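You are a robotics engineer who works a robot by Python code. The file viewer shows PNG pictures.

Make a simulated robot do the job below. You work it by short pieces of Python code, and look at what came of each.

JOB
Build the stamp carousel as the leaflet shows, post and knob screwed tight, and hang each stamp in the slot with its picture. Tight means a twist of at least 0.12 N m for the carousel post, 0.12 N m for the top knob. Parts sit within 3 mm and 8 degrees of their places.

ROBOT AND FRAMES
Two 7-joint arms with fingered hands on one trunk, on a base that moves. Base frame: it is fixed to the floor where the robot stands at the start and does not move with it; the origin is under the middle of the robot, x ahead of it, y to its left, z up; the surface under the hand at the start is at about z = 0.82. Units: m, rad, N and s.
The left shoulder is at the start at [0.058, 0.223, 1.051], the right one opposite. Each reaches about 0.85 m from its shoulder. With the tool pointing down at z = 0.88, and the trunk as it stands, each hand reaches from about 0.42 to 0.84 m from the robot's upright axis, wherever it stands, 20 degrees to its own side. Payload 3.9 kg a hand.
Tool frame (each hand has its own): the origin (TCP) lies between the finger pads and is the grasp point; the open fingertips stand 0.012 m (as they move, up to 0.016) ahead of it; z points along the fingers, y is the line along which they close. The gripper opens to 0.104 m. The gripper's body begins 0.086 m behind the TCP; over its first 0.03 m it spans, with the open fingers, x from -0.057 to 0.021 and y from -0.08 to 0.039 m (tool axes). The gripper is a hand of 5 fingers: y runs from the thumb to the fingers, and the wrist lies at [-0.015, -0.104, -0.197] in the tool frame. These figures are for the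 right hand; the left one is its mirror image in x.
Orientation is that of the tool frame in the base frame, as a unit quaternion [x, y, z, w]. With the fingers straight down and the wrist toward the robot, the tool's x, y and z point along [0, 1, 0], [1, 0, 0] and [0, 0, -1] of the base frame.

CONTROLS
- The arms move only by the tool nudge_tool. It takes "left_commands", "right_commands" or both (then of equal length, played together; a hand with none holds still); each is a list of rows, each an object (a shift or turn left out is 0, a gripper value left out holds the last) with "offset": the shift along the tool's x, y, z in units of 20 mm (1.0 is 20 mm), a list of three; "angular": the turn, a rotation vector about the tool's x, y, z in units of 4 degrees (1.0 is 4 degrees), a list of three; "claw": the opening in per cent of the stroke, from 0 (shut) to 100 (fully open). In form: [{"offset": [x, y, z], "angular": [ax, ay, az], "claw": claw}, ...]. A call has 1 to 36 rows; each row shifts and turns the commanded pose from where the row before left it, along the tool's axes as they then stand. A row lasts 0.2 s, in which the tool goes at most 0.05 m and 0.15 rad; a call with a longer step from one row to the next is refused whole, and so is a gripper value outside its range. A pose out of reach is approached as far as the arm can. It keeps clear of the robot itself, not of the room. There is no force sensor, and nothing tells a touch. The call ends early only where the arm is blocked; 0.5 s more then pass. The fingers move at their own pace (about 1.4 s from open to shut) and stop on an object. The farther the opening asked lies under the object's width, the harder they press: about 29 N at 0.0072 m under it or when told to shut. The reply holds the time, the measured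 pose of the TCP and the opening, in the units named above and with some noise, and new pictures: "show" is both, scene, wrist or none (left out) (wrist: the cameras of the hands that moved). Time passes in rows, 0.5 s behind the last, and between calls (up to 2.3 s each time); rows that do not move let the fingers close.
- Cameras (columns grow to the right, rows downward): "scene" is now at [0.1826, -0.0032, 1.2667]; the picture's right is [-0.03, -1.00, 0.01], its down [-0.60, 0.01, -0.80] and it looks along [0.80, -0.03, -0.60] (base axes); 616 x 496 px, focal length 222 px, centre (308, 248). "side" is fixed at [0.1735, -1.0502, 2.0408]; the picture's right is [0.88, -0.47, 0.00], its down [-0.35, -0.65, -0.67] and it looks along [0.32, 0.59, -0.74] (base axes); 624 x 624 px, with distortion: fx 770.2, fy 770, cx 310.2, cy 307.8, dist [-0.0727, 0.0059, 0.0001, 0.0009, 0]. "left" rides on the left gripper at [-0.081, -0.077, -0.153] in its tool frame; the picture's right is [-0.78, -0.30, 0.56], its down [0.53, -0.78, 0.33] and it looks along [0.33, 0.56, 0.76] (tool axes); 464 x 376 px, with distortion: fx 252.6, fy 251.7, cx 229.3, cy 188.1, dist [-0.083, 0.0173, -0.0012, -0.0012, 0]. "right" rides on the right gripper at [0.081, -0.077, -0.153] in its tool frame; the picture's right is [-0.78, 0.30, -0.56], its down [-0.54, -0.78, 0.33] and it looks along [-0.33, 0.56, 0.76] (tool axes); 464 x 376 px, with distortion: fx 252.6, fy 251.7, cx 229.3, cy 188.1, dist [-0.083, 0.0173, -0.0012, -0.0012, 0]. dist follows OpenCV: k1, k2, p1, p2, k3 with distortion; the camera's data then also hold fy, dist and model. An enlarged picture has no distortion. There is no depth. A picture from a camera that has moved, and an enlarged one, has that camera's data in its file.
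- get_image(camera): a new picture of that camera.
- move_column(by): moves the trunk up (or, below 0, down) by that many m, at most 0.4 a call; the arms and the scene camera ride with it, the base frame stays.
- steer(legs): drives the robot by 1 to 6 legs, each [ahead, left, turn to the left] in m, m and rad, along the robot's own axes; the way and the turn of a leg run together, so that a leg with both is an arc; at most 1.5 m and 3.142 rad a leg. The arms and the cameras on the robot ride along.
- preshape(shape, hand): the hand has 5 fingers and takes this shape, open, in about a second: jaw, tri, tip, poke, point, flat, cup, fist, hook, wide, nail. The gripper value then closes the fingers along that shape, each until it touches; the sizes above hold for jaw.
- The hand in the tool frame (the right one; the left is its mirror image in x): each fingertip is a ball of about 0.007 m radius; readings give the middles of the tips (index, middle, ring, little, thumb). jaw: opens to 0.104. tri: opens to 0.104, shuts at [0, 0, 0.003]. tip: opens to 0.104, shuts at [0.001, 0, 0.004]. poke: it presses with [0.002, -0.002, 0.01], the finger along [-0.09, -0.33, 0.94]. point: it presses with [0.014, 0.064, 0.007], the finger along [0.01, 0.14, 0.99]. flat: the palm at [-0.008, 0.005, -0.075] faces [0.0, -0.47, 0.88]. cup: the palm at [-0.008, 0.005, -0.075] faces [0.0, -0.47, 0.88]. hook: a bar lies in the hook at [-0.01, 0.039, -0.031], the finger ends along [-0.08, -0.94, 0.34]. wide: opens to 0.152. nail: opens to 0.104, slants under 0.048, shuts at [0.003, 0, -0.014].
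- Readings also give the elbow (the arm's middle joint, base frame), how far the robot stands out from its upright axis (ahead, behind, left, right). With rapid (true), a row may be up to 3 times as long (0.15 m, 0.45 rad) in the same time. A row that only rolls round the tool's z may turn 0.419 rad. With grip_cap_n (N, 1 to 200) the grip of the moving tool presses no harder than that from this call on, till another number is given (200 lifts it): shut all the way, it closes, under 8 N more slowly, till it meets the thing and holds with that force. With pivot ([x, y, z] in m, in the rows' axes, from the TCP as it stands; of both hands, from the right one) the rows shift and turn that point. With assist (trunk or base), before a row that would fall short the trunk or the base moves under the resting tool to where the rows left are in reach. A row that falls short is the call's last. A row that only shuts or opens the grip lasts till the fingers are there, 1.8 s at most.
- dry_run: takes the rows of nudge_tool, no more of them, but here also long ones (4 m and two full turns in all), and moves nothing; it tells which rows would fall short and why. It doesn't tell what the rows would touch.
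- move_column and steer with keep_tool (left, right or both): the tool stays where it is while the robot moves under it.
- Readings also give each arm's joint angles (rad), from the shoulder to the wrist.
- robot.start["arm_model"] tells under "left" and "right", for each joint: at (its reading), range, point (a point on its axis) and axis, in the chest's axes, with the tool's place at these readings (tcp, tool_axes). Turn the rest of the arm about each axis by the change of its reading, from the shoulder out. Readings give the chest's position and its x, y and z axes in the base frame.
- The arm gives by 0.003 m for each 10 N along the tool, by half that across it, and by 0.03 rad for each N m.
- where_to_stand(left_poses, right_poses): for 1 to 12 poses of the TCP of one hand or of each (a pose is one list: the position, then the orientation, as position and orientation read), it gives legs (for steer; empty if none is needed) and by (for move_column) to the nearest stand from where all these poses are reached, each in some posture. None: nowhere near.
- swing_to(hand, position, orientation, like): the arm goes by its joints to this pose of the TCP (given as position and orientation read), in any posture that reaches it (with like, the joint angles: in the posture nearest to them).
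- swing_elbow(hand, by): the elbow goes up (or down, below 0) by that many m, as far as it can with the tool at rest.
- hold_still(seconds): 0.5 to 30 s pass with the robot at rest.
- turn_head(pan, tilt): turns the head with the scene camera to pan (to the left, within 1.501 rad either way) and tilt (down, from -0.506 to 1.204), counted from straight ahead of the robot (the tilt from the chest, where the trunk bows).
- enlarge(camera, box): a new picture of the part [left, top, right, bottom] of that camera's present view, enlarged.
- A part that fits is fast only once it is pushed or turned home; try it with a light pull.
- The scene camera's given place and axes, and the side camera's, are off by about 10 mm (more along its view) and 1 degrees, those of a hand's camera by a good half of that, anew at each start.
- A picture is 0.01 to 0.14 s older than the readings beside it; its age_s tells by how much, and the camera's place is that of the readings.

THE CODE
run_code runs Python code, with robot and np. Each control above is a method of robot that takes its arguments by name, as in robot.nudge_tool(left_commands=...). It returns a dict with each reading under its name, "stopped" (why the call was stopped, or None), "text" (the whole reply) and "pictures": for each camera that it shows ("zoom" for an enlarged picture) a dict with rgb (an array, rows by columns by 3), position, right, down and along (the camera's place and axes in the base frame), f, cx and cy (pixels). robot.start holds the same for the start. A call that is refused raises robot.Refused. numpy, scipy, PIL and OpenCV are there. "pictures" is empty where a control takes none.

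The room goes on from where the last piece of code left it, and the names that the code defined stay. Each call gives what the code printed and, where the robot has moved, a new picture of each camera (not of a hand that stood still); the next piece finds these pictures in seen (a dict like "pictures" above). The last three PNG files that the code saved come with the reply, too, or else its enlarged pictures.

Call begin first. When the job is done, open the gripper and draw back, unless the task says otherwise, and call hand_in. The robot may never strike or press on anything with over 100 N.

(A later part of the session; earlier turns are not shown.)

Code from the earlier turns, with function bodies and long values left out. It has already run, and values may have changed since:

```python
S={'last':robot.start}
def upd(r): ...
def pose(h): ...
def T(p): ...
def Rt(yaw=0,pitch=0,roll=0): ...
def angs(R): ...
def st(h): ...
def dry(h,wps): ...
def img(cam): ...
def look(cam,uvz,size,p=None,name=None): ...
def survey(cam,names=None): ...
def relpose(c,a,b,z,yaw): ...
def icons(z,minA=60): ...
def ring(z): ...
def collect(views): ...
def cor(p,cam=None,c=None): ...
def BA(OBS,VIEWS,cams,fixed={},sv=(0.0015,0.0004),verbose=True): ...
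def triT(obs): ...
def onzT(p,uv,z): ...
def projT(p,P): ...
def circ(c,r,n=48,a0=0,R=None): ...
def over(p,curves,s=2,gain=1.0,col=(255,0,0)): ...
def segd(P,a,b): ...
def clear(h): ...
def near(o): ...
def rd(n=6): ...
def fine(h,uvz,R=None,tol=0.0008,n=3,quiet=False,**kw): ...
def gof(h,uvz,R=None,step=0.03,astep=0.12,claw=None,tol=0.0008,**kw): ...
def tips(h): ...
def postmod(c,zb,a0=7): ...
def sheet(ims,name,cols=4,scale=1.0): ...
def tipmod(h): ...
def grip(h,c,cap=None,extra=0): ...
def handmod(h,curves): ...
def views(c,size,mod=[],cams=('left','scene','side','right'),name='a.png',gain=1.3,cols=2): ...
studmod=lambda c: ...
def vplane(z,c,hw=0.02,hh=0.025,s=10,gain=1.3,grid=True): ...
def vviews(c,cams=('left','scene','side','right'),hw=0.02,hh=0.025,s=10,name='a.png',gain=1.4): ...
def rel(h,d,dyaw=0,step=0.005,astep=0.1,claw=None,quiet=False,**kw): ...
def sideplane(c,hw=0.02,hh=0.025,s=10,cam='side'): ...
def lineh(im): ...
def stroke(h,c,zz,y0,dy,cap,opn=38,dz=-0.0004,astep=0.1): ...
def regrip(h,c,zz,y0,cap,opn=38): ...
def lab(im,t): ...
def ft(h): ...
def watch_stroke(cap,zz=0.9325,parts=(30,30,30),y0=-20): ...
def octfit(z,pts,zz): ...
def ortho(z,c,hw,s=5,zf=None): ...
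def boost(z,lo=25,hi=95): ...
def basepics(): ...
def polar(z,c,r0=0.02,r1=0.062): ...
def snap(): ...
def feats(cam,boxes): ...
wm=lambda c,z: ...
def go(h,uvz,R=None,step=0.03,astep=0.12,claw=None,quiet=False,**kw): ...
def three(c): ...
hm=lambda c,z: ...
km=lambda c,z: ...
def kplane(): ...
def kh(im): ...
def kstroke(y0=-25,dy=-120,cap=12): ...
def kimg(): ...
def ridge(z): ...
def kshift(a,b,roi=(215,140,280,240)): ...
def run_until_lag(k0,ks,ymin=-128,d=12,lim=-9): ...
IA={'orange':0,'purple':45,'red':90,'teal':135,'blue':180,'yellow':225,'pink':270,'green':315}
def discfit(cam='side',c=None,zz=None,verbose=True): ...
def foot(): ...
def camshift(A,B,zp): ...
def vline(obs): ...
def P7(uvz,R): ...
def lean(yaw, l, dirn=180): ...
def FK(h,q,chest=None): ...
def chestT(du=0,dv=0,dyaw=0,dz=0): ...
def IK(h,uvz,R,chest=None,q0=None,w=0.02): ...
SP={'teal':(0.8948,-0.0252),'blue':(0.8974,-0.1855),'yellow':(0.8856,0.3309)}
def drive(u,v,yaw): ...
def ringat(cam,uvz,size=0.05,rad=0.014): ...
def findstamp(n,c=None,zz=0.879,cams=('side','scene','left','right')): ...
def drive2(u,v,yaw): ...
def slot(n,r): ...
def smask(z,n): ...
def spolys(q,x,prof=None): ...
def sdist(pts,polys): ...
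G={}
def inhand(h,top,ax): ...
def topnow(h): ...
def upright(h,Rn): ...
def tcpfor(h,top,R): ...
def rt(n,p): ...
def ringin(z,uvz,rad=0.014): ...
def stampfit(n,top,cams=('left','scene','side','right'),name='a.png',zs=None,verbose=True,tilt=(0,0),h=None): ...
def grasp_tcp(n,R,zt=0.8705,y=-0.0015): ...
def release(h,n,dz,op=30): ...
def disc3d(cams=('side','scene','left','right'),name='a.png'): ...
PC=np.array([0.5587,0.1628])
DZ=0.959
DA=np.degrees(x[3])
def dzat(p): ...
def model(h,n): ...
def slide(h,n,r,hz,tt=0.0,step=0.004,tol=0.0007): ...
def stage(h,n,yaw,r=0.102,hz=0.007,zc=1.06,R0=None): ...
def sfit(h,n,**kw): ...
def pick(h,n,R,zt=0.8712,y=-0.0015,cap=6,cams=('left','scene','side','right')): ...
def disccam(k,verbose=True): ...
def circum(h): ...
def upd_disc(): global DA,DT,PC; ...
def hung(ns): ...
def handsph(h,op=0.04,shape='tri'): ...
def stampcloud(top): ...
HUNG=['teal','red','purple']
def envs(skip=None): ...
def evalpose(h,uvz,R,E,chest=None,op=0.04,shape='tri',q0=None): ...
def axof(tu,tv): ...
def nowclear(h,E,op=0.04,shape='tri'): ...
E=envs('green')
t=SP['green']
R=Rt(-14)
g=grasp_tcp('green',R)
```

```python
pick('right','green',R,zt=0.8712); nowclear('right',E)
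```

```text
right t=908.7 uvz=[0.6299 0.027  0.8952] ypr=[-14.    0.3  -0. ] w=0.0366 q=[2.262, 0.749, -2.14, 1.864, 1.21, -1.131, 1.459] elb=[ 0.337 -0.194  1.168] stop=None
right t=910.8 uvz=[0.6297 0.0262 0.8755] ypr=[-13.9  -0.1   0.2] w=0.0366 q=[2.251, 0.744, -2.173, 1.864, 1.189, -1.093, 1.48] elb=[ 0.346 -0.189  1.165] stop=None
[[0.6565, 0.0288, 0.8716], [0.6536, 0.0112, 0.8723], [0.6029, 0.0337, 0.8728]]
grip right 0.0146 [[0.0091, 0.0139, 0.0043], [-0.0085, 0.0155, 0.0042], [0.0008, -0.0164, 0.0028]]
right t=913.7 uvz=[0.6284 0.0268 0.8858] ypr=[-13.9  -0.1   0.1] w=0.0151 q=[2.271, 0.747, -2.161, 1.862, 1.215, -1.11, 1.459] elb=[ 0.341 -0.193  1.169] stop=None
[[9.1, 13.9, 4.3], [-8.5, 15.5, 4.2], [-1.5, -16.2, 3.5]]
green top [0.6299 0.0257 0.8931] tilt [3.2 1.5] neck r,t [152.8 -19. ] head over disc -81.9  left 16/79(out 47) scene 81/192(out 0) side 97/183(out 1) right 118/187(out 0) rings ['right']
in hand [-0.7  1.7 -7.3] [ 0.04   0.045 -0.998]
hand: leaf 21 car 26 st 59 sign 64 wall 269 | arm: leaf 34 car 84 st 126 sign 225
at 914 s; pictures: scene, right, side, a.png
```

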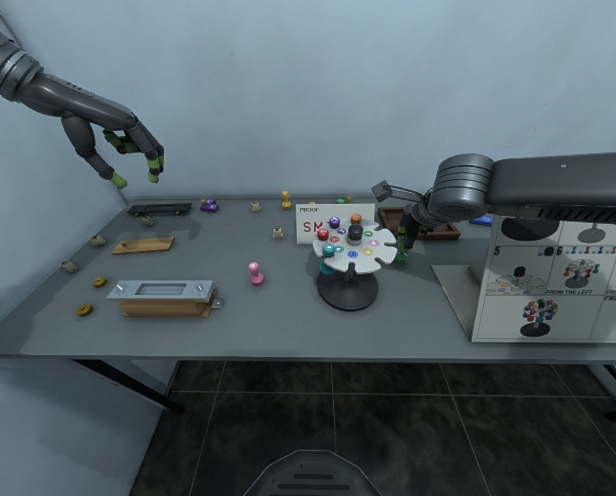

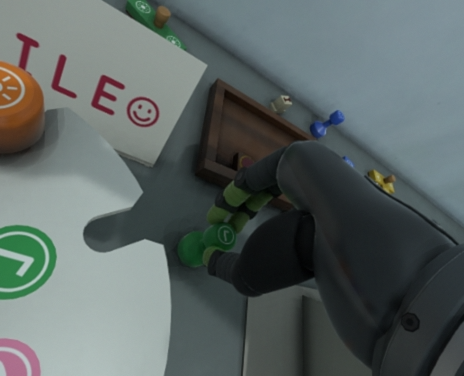

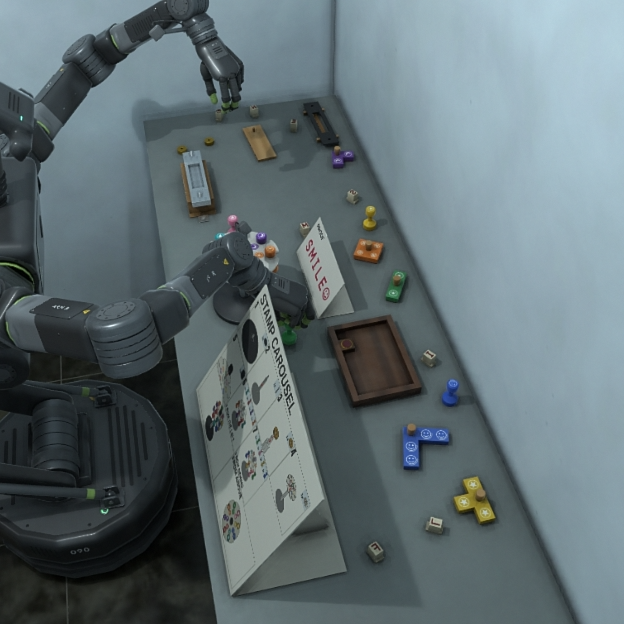

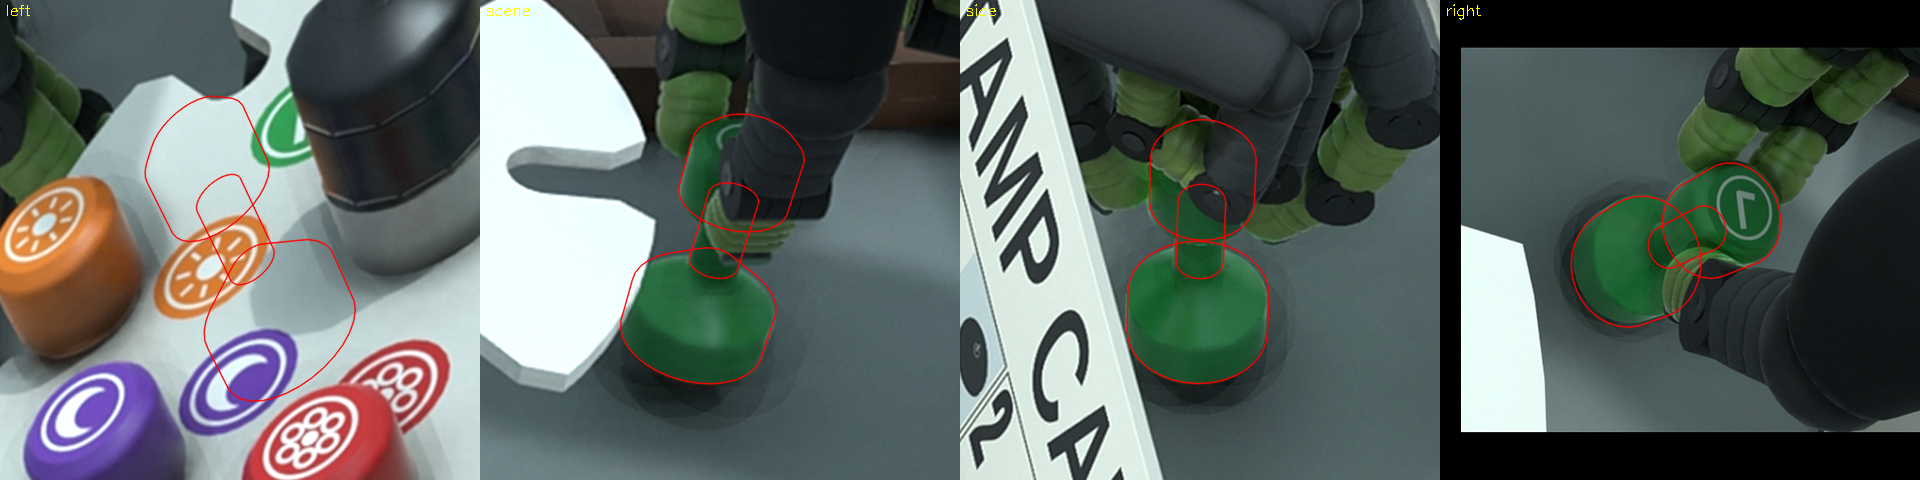

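```python
go('right',(0.629,0.029,0.93),R,step=0.012,quiet=True)
go('right',(0.628,0.04,0.985),R,step=0.015,quiet=True); nowclear('right',E)
stage('right','green',-16,r=0.1,zc=0.99); nowclear('right',E)
top,ax,ims=sfit('right','green',cams=('scene','side','right'),name='b.png'); print(circum('right'),tips('right')[[0,1,4]])
for k in ['right','scene','side']: disccam(k)
z=vviews((*slot('green',0.1),DZ),hw=0.024,hh=0.04,s=9)
```

```text
hand: leaf 35 car 41 st 89 sign 99 wall 270 | arm: leaf 85 car 169 st 193 sign 288
leaflet: forearm 0.165 hand 0.123 cam 0.223 | wall elbow 1.099
right t=921.4 uvz=[0.613  0.0806 0.977 ] ypr=[-16.1   2.6   2.2] w=0.0138 q=[2.403, 0.641, -2.053, 1.876, 1.36, -1.253, 1.538] elb=[ 0.335 -0.164  1.216] stop=None
leaflet: forearm 0.163 hand 0.127 cam 0.225 | wall elbow 1.094 [[8.5, 13.1, 4.2], [-8.2, 15.8, 3.7], [-1.5, -16.2, 3.5]]
 model r,t [99.7 -0.7] hz 7.6
hand: leaf 69 car 7 st 52 sign 104 wall 286 | arm: leaf 111 car 148 st 176 sign 297
green top [0.6137 0.0814 0.9816] tilt [-0.4 -0.7] neck r,t [97.5  0.6] head over disc 6.6  scene 36/161(out 1) side 67/205(out 4) right 99/191(out 2) rings ['right']
   true hz 4.9
(array([0.613 , 0.0786]), np.float64(0.016576767699303982)) [[0.6281 0.0852 0.9737]
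 [0.6261 0.0684 0.9737]
 [0.5972 0.0838 0.9727]]
right disc [0.5595 0.1644] ang -10.79 n 4 / 4
scene disc [0.5585 0.1623] ang -10.88 n 6 / 6
side disc [0.5589 0.1621] ang -10.96 n 4 / 4
at 921 s; pictures: scene, right, side, b.png, a.png
```

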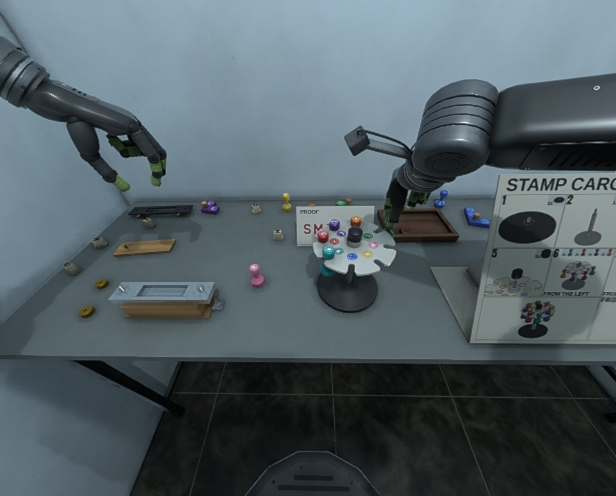

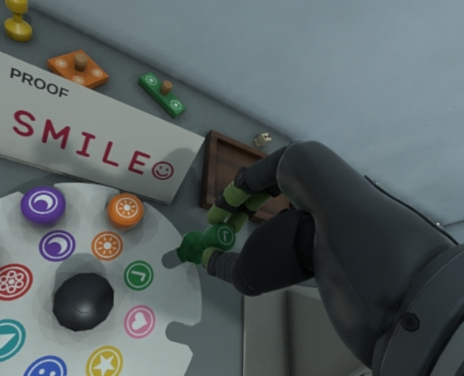

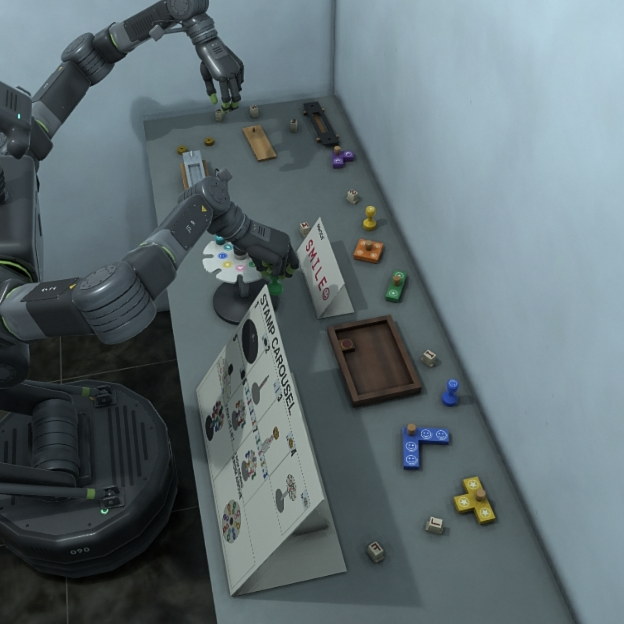

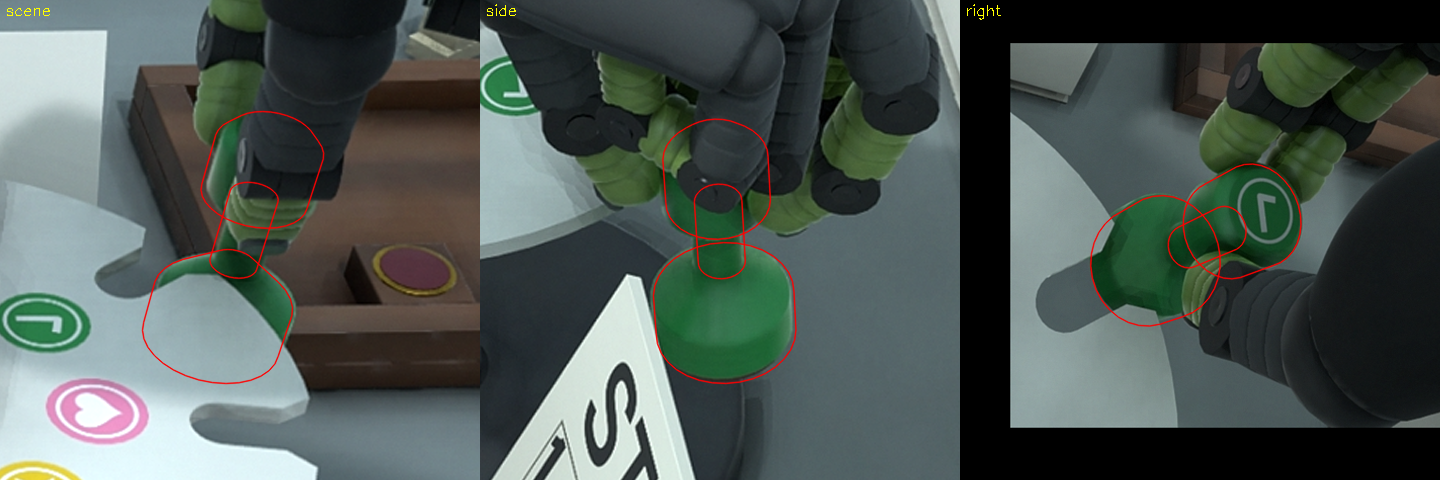

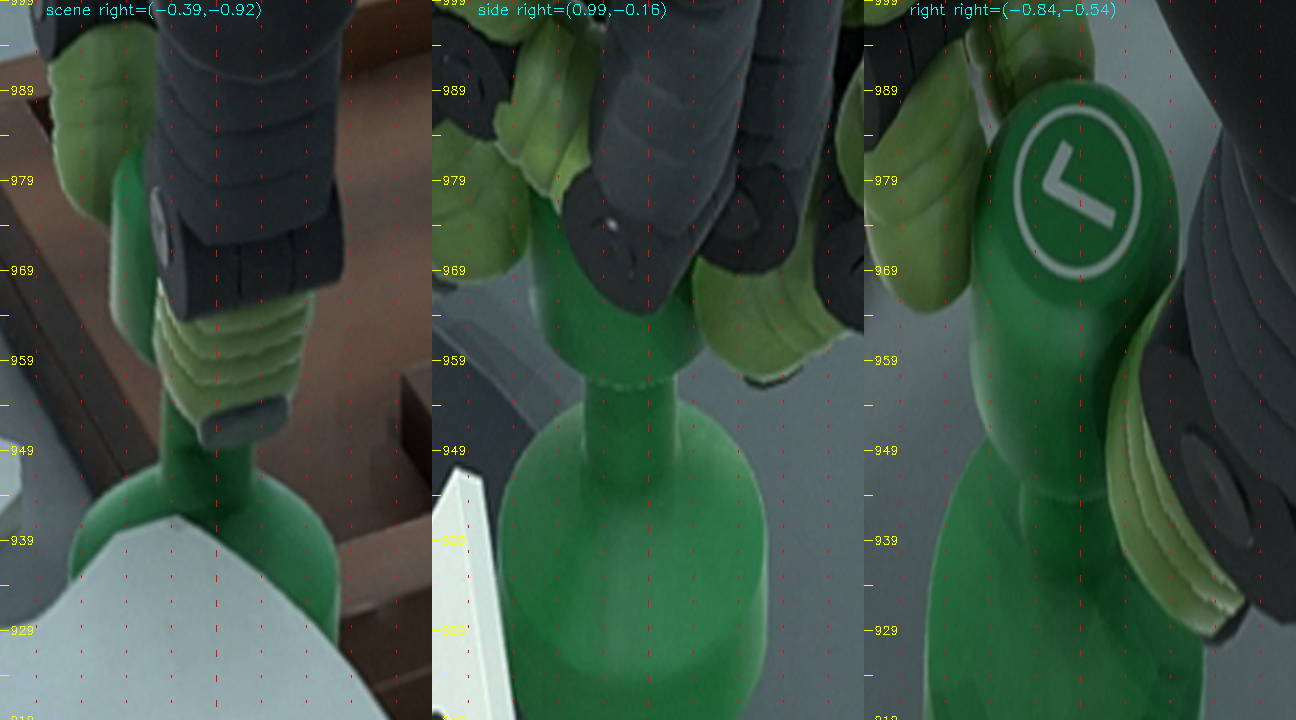

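```python
inhand('right',top,ax)
slide('right','green',0.074,0.006,tt=0.001,step=0.004)
z1={k:look(k,(*slot('green',0.074),DZ),0.08) for k in ('scene','side','right')}; ims=[vplane(z,(*slot('green',0.074),DZ),0.028,0.03,8,1.4) for z in z1.values()]
a=disccam('scene')
if abs(a[1]-DA)<2.5:
    slide('right','green',0.0595,0.006,tt=0.001,step=0.003)
    z1={k:look(k,(*slot('green',0.06),DZ),0.08) for k in ('scene','side','right')}; ims+=[vplane(z,(*slot('green',0.06),DZ),0.028,0.03,8,1.4) for z in z1.values()]
    disccam('scene');disccam('right')
sheet(ims,'a.png',3); print(circum('right'),tips('right')[[0,1,4]])
```

```text
in hand [ 1.1  0.6 -4.5] [ 0.025  0.042 -0.999]
right t=925.2 uvz=[0.6004 0.1012 0.9781] ypr=[-16.    2.6   2.2] w=0.0153 q=[2.405, 0.606, -2.028, 1.908, 1.365, -1.283, 1.599] elb=[ 0.34  -0.153  1.221] stop=None
 model r,t [73.5  1.7] hz 6.5
scene disc [0.5585 0.1624] ang -11.22 n 6 / 6
right t=928.0 uvz=[0.5923 0.1124 0.9777] ypr=[-16.1   2.6   2.2] w=0.0159 q=[2.431, 0.576, -2.032, 1.923, 1.389, -1.29, 1.634] elb=[ 0.339 -0.145  1.225] stop=None
 model r,t [59.6  1.2] hz 6.3
scene disc [0.5585 0.1626] ang -11.82 n 7 / 7
right disc [0.559  0.1638] ang -11.85 n 6 / 6
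(array([0.5922, 0.1098]), np.float64(0.016841001776987538)) [[0.6074 0.117  0.9744]
 [0.6055 0.0994 0.9739]
 [0.5766 0.1161 0.9747]]
at 928 s; pictures: scene, right, side, a.png
```

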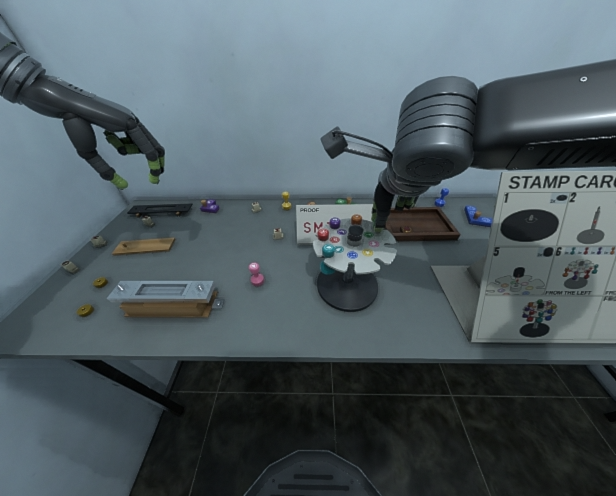

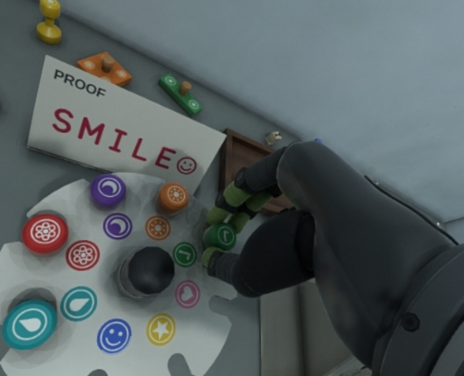

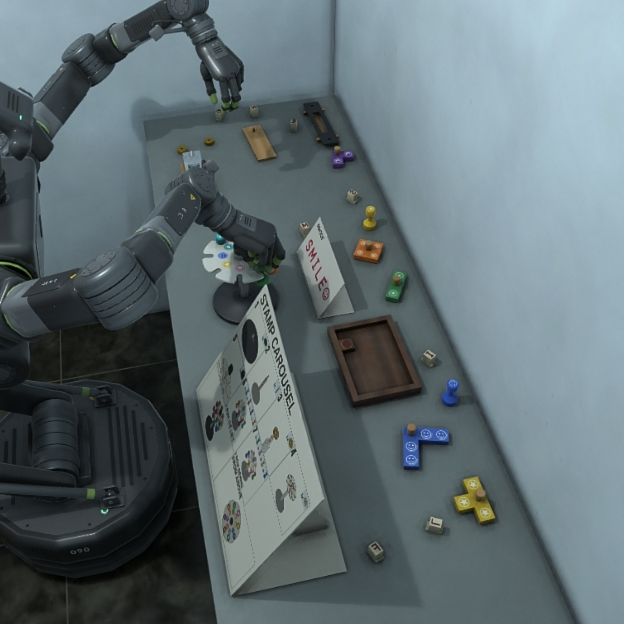

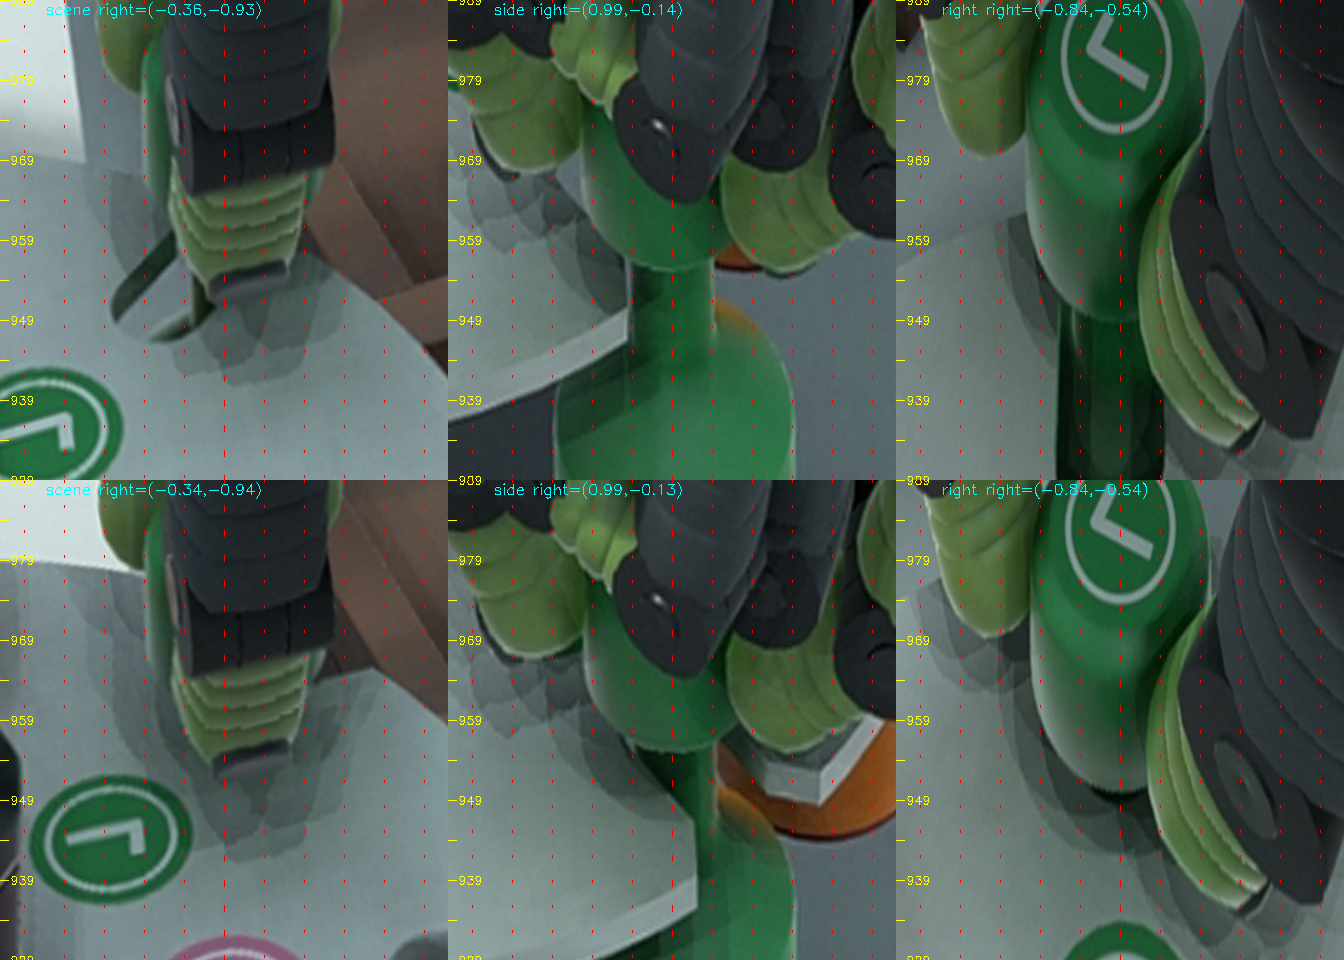

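```python
DA=-11.8
a=np.radians(DA+IA['green'])
rel('right',(-0.0018*np.cos(a),-0.0018*np.sin(a),-0.001),step=0.001); model('right','green')
release('right','green',0.0035)
go('right',(0.50,0.05,1.11),Rt(0),quiet=True)
go('right',(0.40,-0.06,1.14),Rt(22,12))
HUNG.append('green')
upd_disc(); hung(HUNG)
zs=views((*PC,0.95),0.17)
```

```text
right t=929.1 uvz=[0.5924 0.1148 0.9775] ypr=[-16.    2.5   2.1] w=0.0159 q=[2.429, 0.569, -2.03, 1.925, 1.388, -1.292, 1.642] elb=[ 0.343 -0.141  1.225] stop=None
 model r,t [57.6  3.5] hz 6.2
tips z [0.9689 0.9699 0.9693]
[[9.0, 22.2, 4.4], [-7.3, 21.9, 3.6], [-0.1, -23.6, 2.9]]
right t=934.8 uvz=[0.5905 0.1154 1.052 ] ypr=[-16.1   2.4   2.1] w=0.0312 q=[2.508, 0.562, -1.941, 1.812, 1.527, -1.384, 1.491] elb=[ 0.325 -0.138  1.248] stop=None
right t=939.2 uvz=[ 0.3996 -0.0579  1.136 ] ypr=[21.9 11.9 -0.3] w=0.0312 q=[2.62, 1.461, -1.435, 2.173, 1.902, -1.548, 0.478] elb=[ 0.147 -0.305  1.101] stop=None
disc3d c [0.5605 0.1624 0.9581] ang -12.60 tilt [1.85 1.15] inl 22 / 23 {'left': [-0.4, -1.1], 'right': [-0.8, 1.5], 'scene': [-0.3, -0.7], 'side': [1.6, 0.3]}
side disc [0.5589 0.1623] ang -12.53 n 6 / 6
scene disc [0.5586 0.1626] ang -12.51 n 6 / 6
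teal side r61.0 t-1.0 | scene r59.4 t-1.2
red side r60.6 t-0.8 | scene r59.7 t-2.0 | left r58.4 t-1.4 | right r60.6 t-1.8
purple side r60.2 t1.3 | scene r60.4 t-0.4 | left r58.9 t-0.7 | right r61.0 t0.3
orange side r59.5 t0.9 | scene r60.8 t-0.2 | left r59.9 t-1.2 | right r60.9 t0.6
green side r58.8 t1.1 | scene r60.6 t1.3 | right r60.0 t1.8
at 939 s; pictures: scene, right, side, a.png
```

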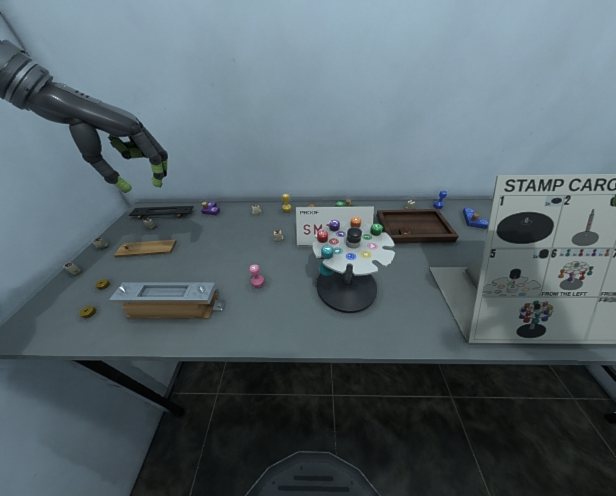

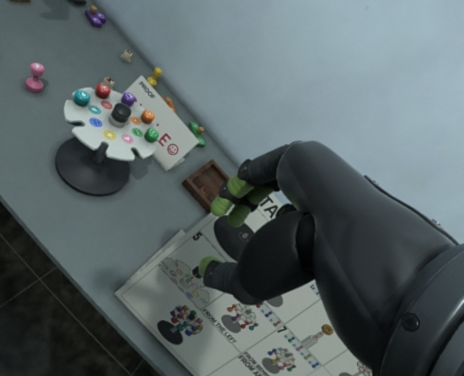

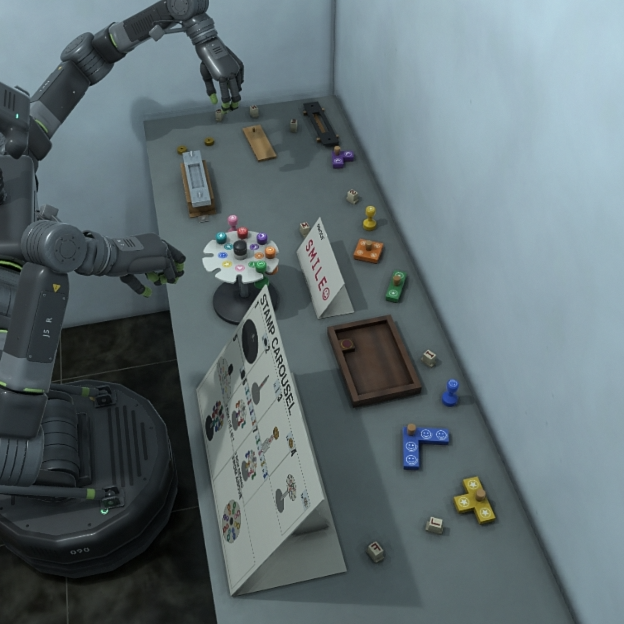

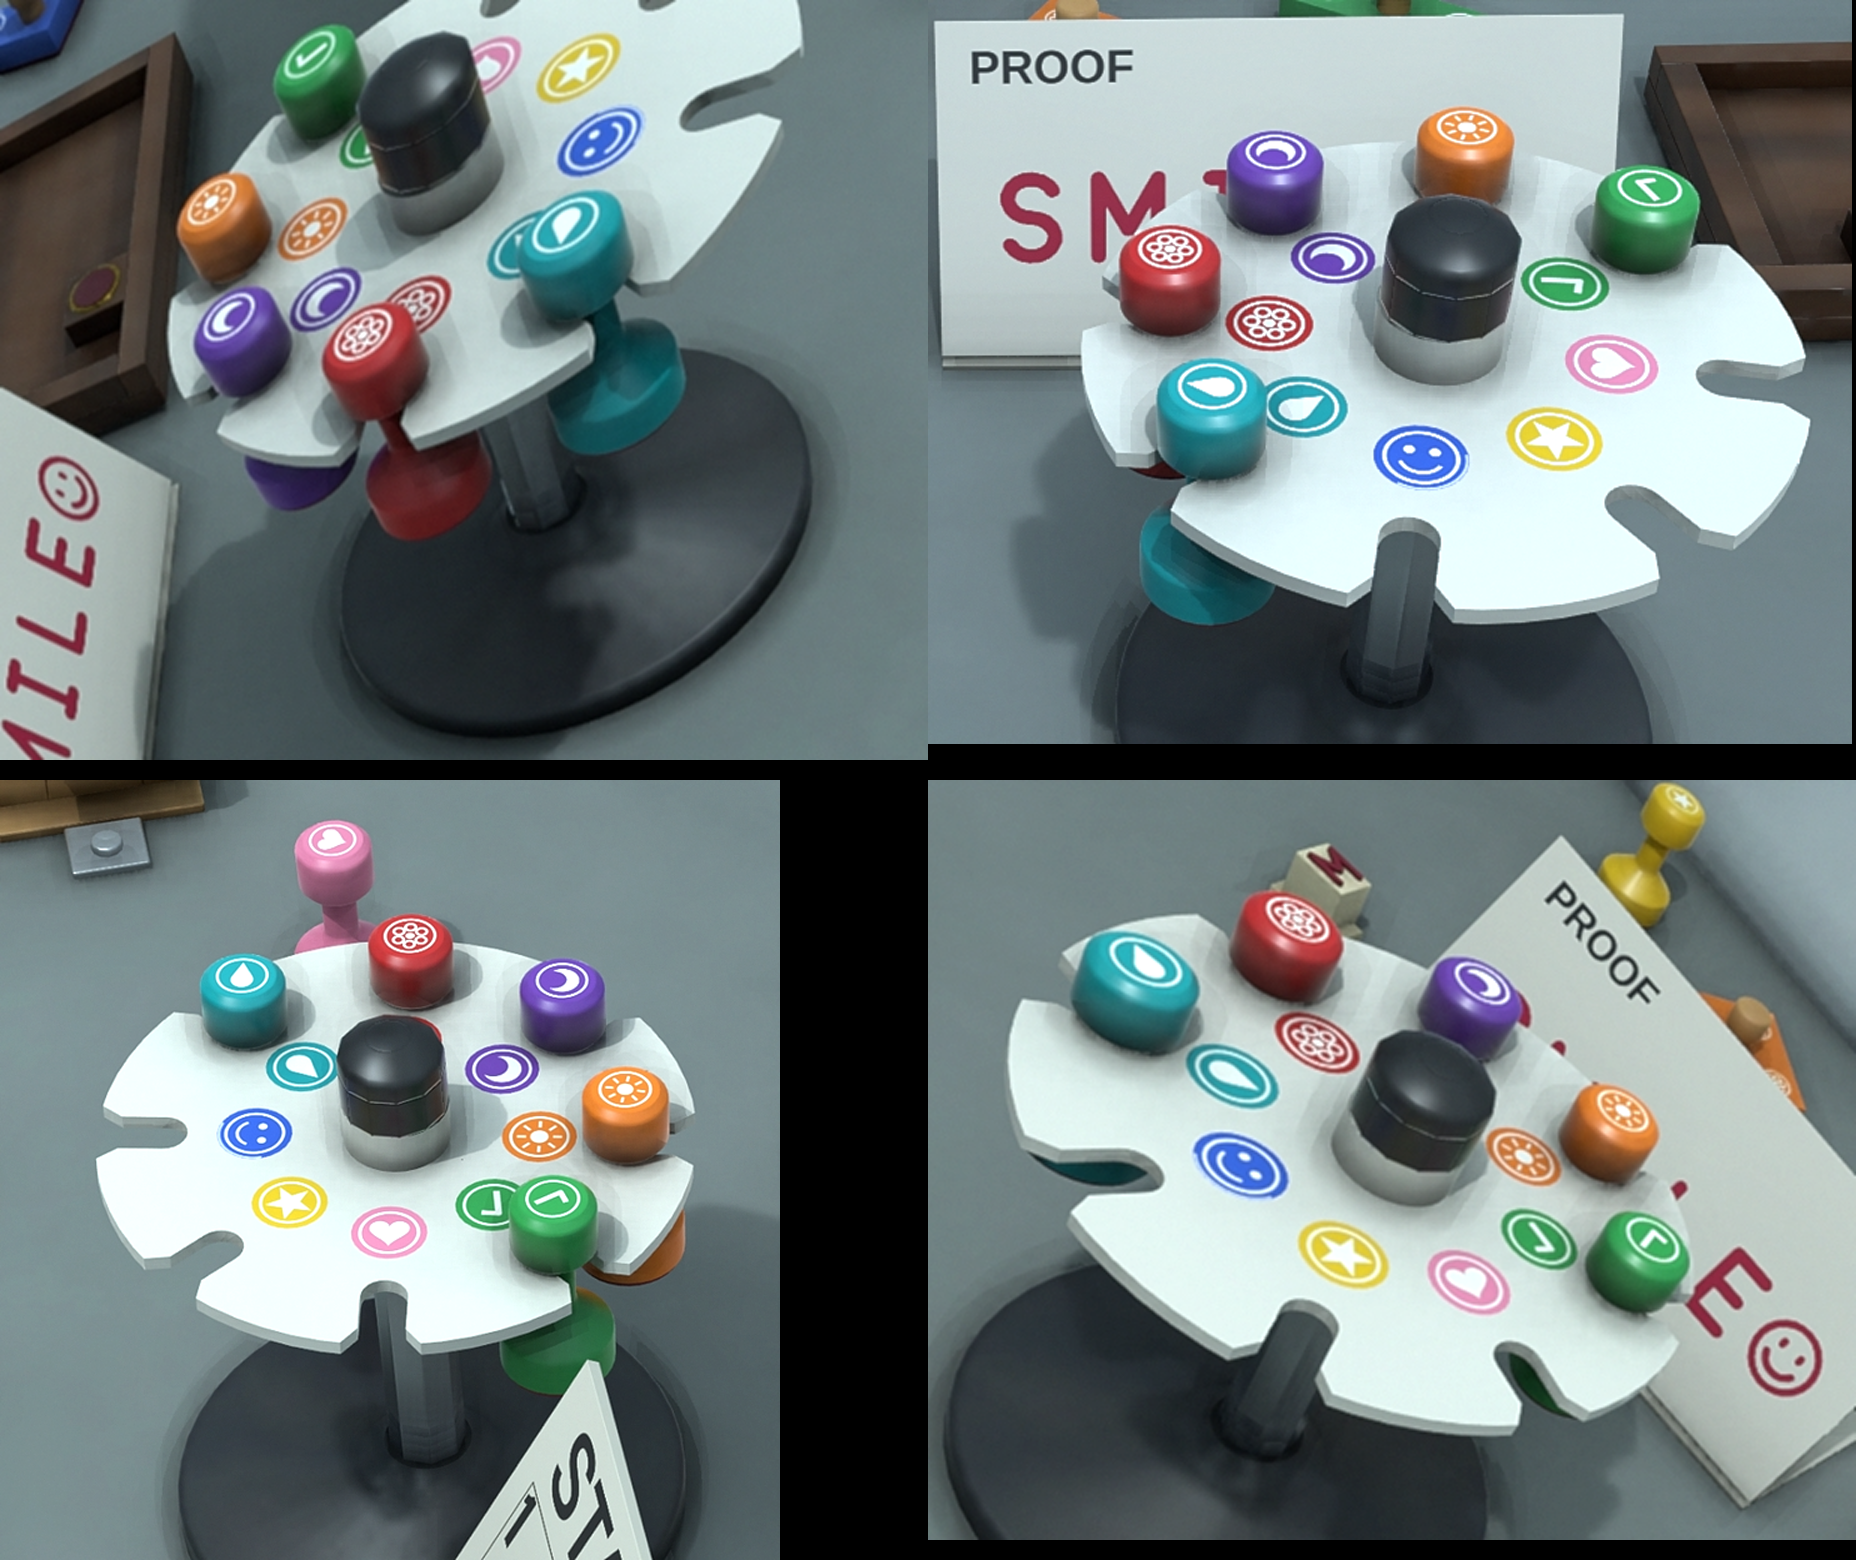

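```python
go('right',(0.34,-0.15,1.17),Rt(28,20),quiet=True)
E=envs('pink'); t=SP['pink']
for y in (-55,-62,-70):
    for r_ in (0.106,0.06): print(y,r_,evalpose('left',(*slot('pink',r_),0.977),Rt(y),E,op=0.03))
R=Rt(-60); print(evalpose('left',(*t,0.875),R,E))
g=grasp_tcp('pink',R)
go('left',(t[0],t[1]+0.01,1.02),R,claw=38,quiet=True)
go('left',g+[0,0,0.05],R,step=0.02); nowclear('left',E)
obs=findstamp('pink')
for z,uv in obs:
    if z['cam']=='left': SP['pink']=tuple(0.7*onzT(z,uv,0.879)[:2]+0.3*np.array(t))
print(SP['pink'])
if np.linalg.norm(np.array(SP['pink'])-t)<0.003: pick('left','pink',R,zt=0.8712)
```

```text
-55 0.106 ik 0.000 m0.41 leaf 58 car 12 st 48
-55 0.06 ik 0.000 m0.54 car 7 st 15
-62 0.106 ik 0.000 m0.42 leaf 56 car 11 st 49
-62 0.06 ik 0.000 m0.54 car 8 st 18
-70 0.106 ik 0.000 m0.42 leaf 54 car 10 st 50
-70 0.06 ik 0.000 m0.54 car 7 st 21
ik 0.000 m0.70 
left t=944.2 uvz=[0.5702 0.3731 0.9245] ypr=[-60.1  -0.1   0.1] w=0.0376 q=[1.803, 0.864, -1.449, 1.798, 1.73, -1.089, -0.124] elb=[0.342 0.701 1.074] stop=None
hand: leaf 366 car 80 st 88 sign 144 wall 321 | arm: leaf 468 car 231 st 235 sign 298
pink side [0.5694 0.3728 0.879 ]
pink scene [0.5694 0.3728 0.879 ]
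pink left [0.5682 0.3735 0.879 ]
 tri (array([0.5692, 0.3732, 0.8785]), [0.0002, 0.0005, 0.0007])
(np.float64(0.568569524443617), np.float64(0.37329412380035937))
left t=947.1 uvz=[0.5688 0.3718 0.8953] ypr=[-60.1   0.3  -0.4] w=0.0376 q=[1.77, 0.874, -1.494, 1.819, 1.7, -1.021, -0.126] elb=[0.34  0.703 1.061] stop=None
left t=950.4 uvz=[0.569  0.3722 0.8738] ypr=[-60.3  -0.2  -0.3] w=0.0376 q=[1.73, 0.876, -1.504, 1.82, 1.667, -0.991, -0.131] elb=[0.335 0.704 1.055] stop=None
[[0.5746, 0.3445, 0.8696], [0.5894, 0.3531, 0.8698], [0.5552, 0.3964, 0.8712]]
grip left 0.0144 [[-0.0081, 0.0118, 0.0037], [0.0094, 0.0133, 0.0037], [0.0001, -0.0189, 0.0026]]
left t=953.2 uvz=[0.5694 0.371  0.8859] ypr=[-60.3  -0.   -0.3] w=0.0147 q=[1.747, 0.873, -1.491, 1.817, 1.682, -1.016, -0.127] elb=[0.336 0.704 1.058] stop=None
[[-8.2, 12.3, 3.5], [9.4, 13.3, 3.7], [1.0, -17.5, 2.9]]
pink top [0.5695 0.3739 0.8918] tilt [2.3 1.6] neck r,t [-207.9  -36.5] head over disc -83.2  left 49/175(out 37) scene 157/199(out 0) side 71/165(out 4) right 32/158(out 45) rings ['left', 'scene']
in hand [ 1.5 -2.5 -6. ] [ 0.043 -0.005 -0.999]
at 953 s; pictures: scene, right, left, side, a.png
```

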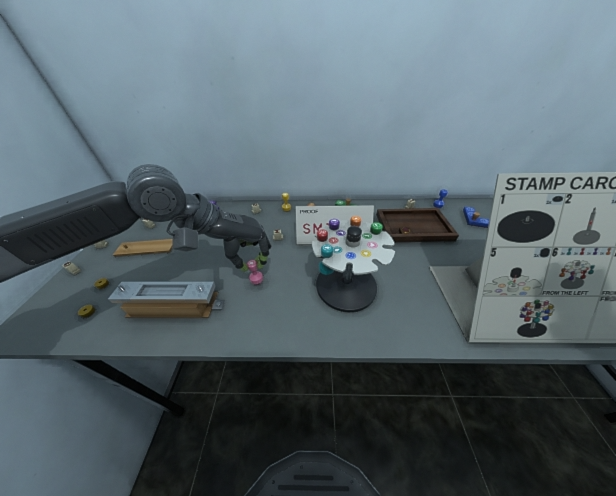

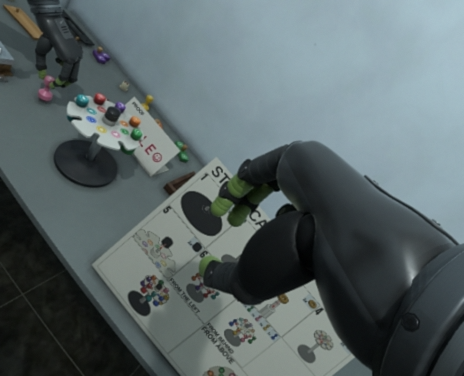

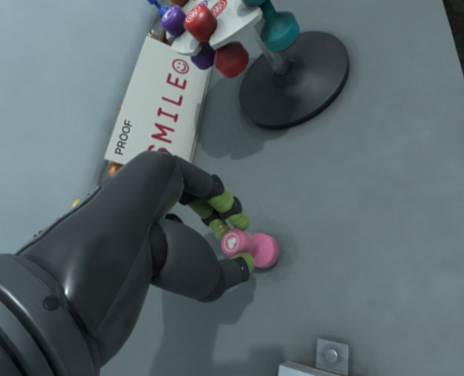

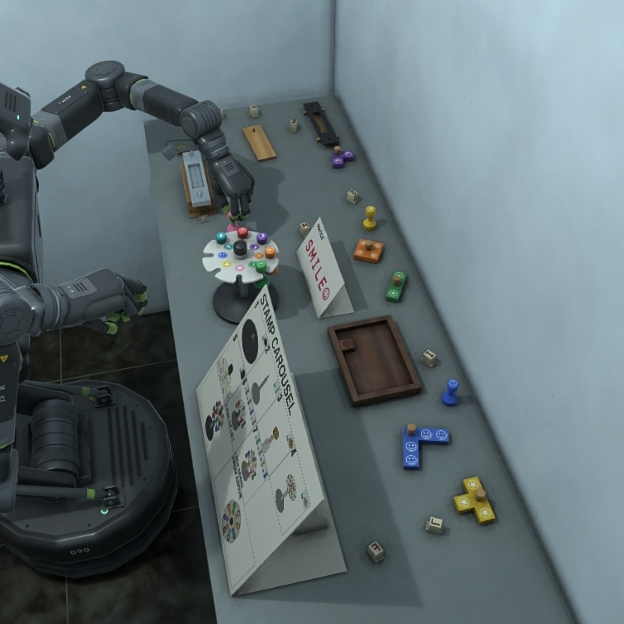

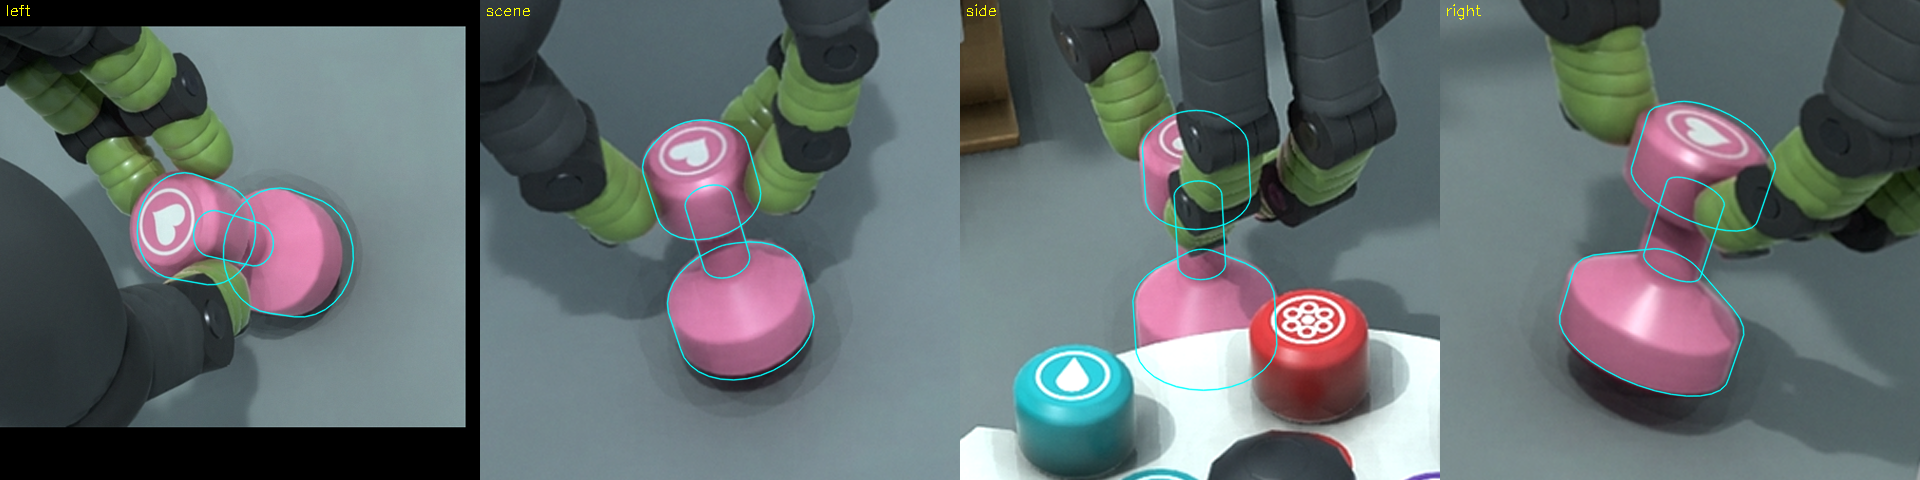

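```python
G['left']=(np.array([0.0012,-0.002,-0.0055]),np.array([0.015,0,-1.0])/np.hypot(0.015,1))
go('left',(0.569,0.371,0.93),R,step=0.012,quiet=True)
go('left',(0.565,0.35,1.07),R,step=0.02,quiet=True)
stage('left','pink',-62,r=0.1,zc=1.07); nowclear('left',E,0.02)
top,ax,ims=sfit('left','pink',name='b.png'); print(circum('left'),tips('left')[[0,1,4]])
for k in ['left','right','scene','side']: disccam(k)
z=vviews((*slot('pink',0.1),DZ),hw=0.024,hh=0.04,s=9)
```

```text
leaflet: forearm 0.277 hand 0.106 cam 0.239 | wall elbow 0.490
left t=966.4 uvz=[0.5369 0.0621 0.9781] ypr=[-61.9  -0.2   1.3] w=0.0147 q=[2.032, 0.033, -1.548, 1.424, 1.616, -1.042, 0.374] elb=[0.427 0.455 1.15 ] stop=None
leaflet: forearm 0.233 hand 0.110 cam 0.200 | wall elbow 0.475 [[-8.2, 12.3, 3.5], [9.4, 13.3, 3.7], [1.0, -17.5, 2.9]]
 model r,t [100.3   0.2] hz 6.0
hand: leaf 61 car 12 st 49 sign 181 wall 355 | arm: leaf 183 car 144 st 147 sign 302
pink top [0.5364 0.0651 0.983 ] tilt [0.9 0.4] neck r,t [100.1  -0.9] head over disc 8.0  left 59/175(out 29) scene 79/160(out 3) side 93/154(out 5) right 62/172(out 11) rings ['left', 'right']
   true hz 5.3
(array([0.5377, 0.0637]), np.float64(0.016443295401112123)) [[0.5355 0.0474 0.9744]
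 [0.5515 0.0548 0.9746]
 [0.5296 0.078  0.9753]]
left disc [0.5601 0.1623] ang -12.93 n 4 / 4
right disc [0.5571 0.1616] ang -12.57 n 3 / 3
scene disc [0.5586 0.1625] ang -12.47 n 6 / 6
at 966 s; pictures: scene, left, side, b.png, a.png
```

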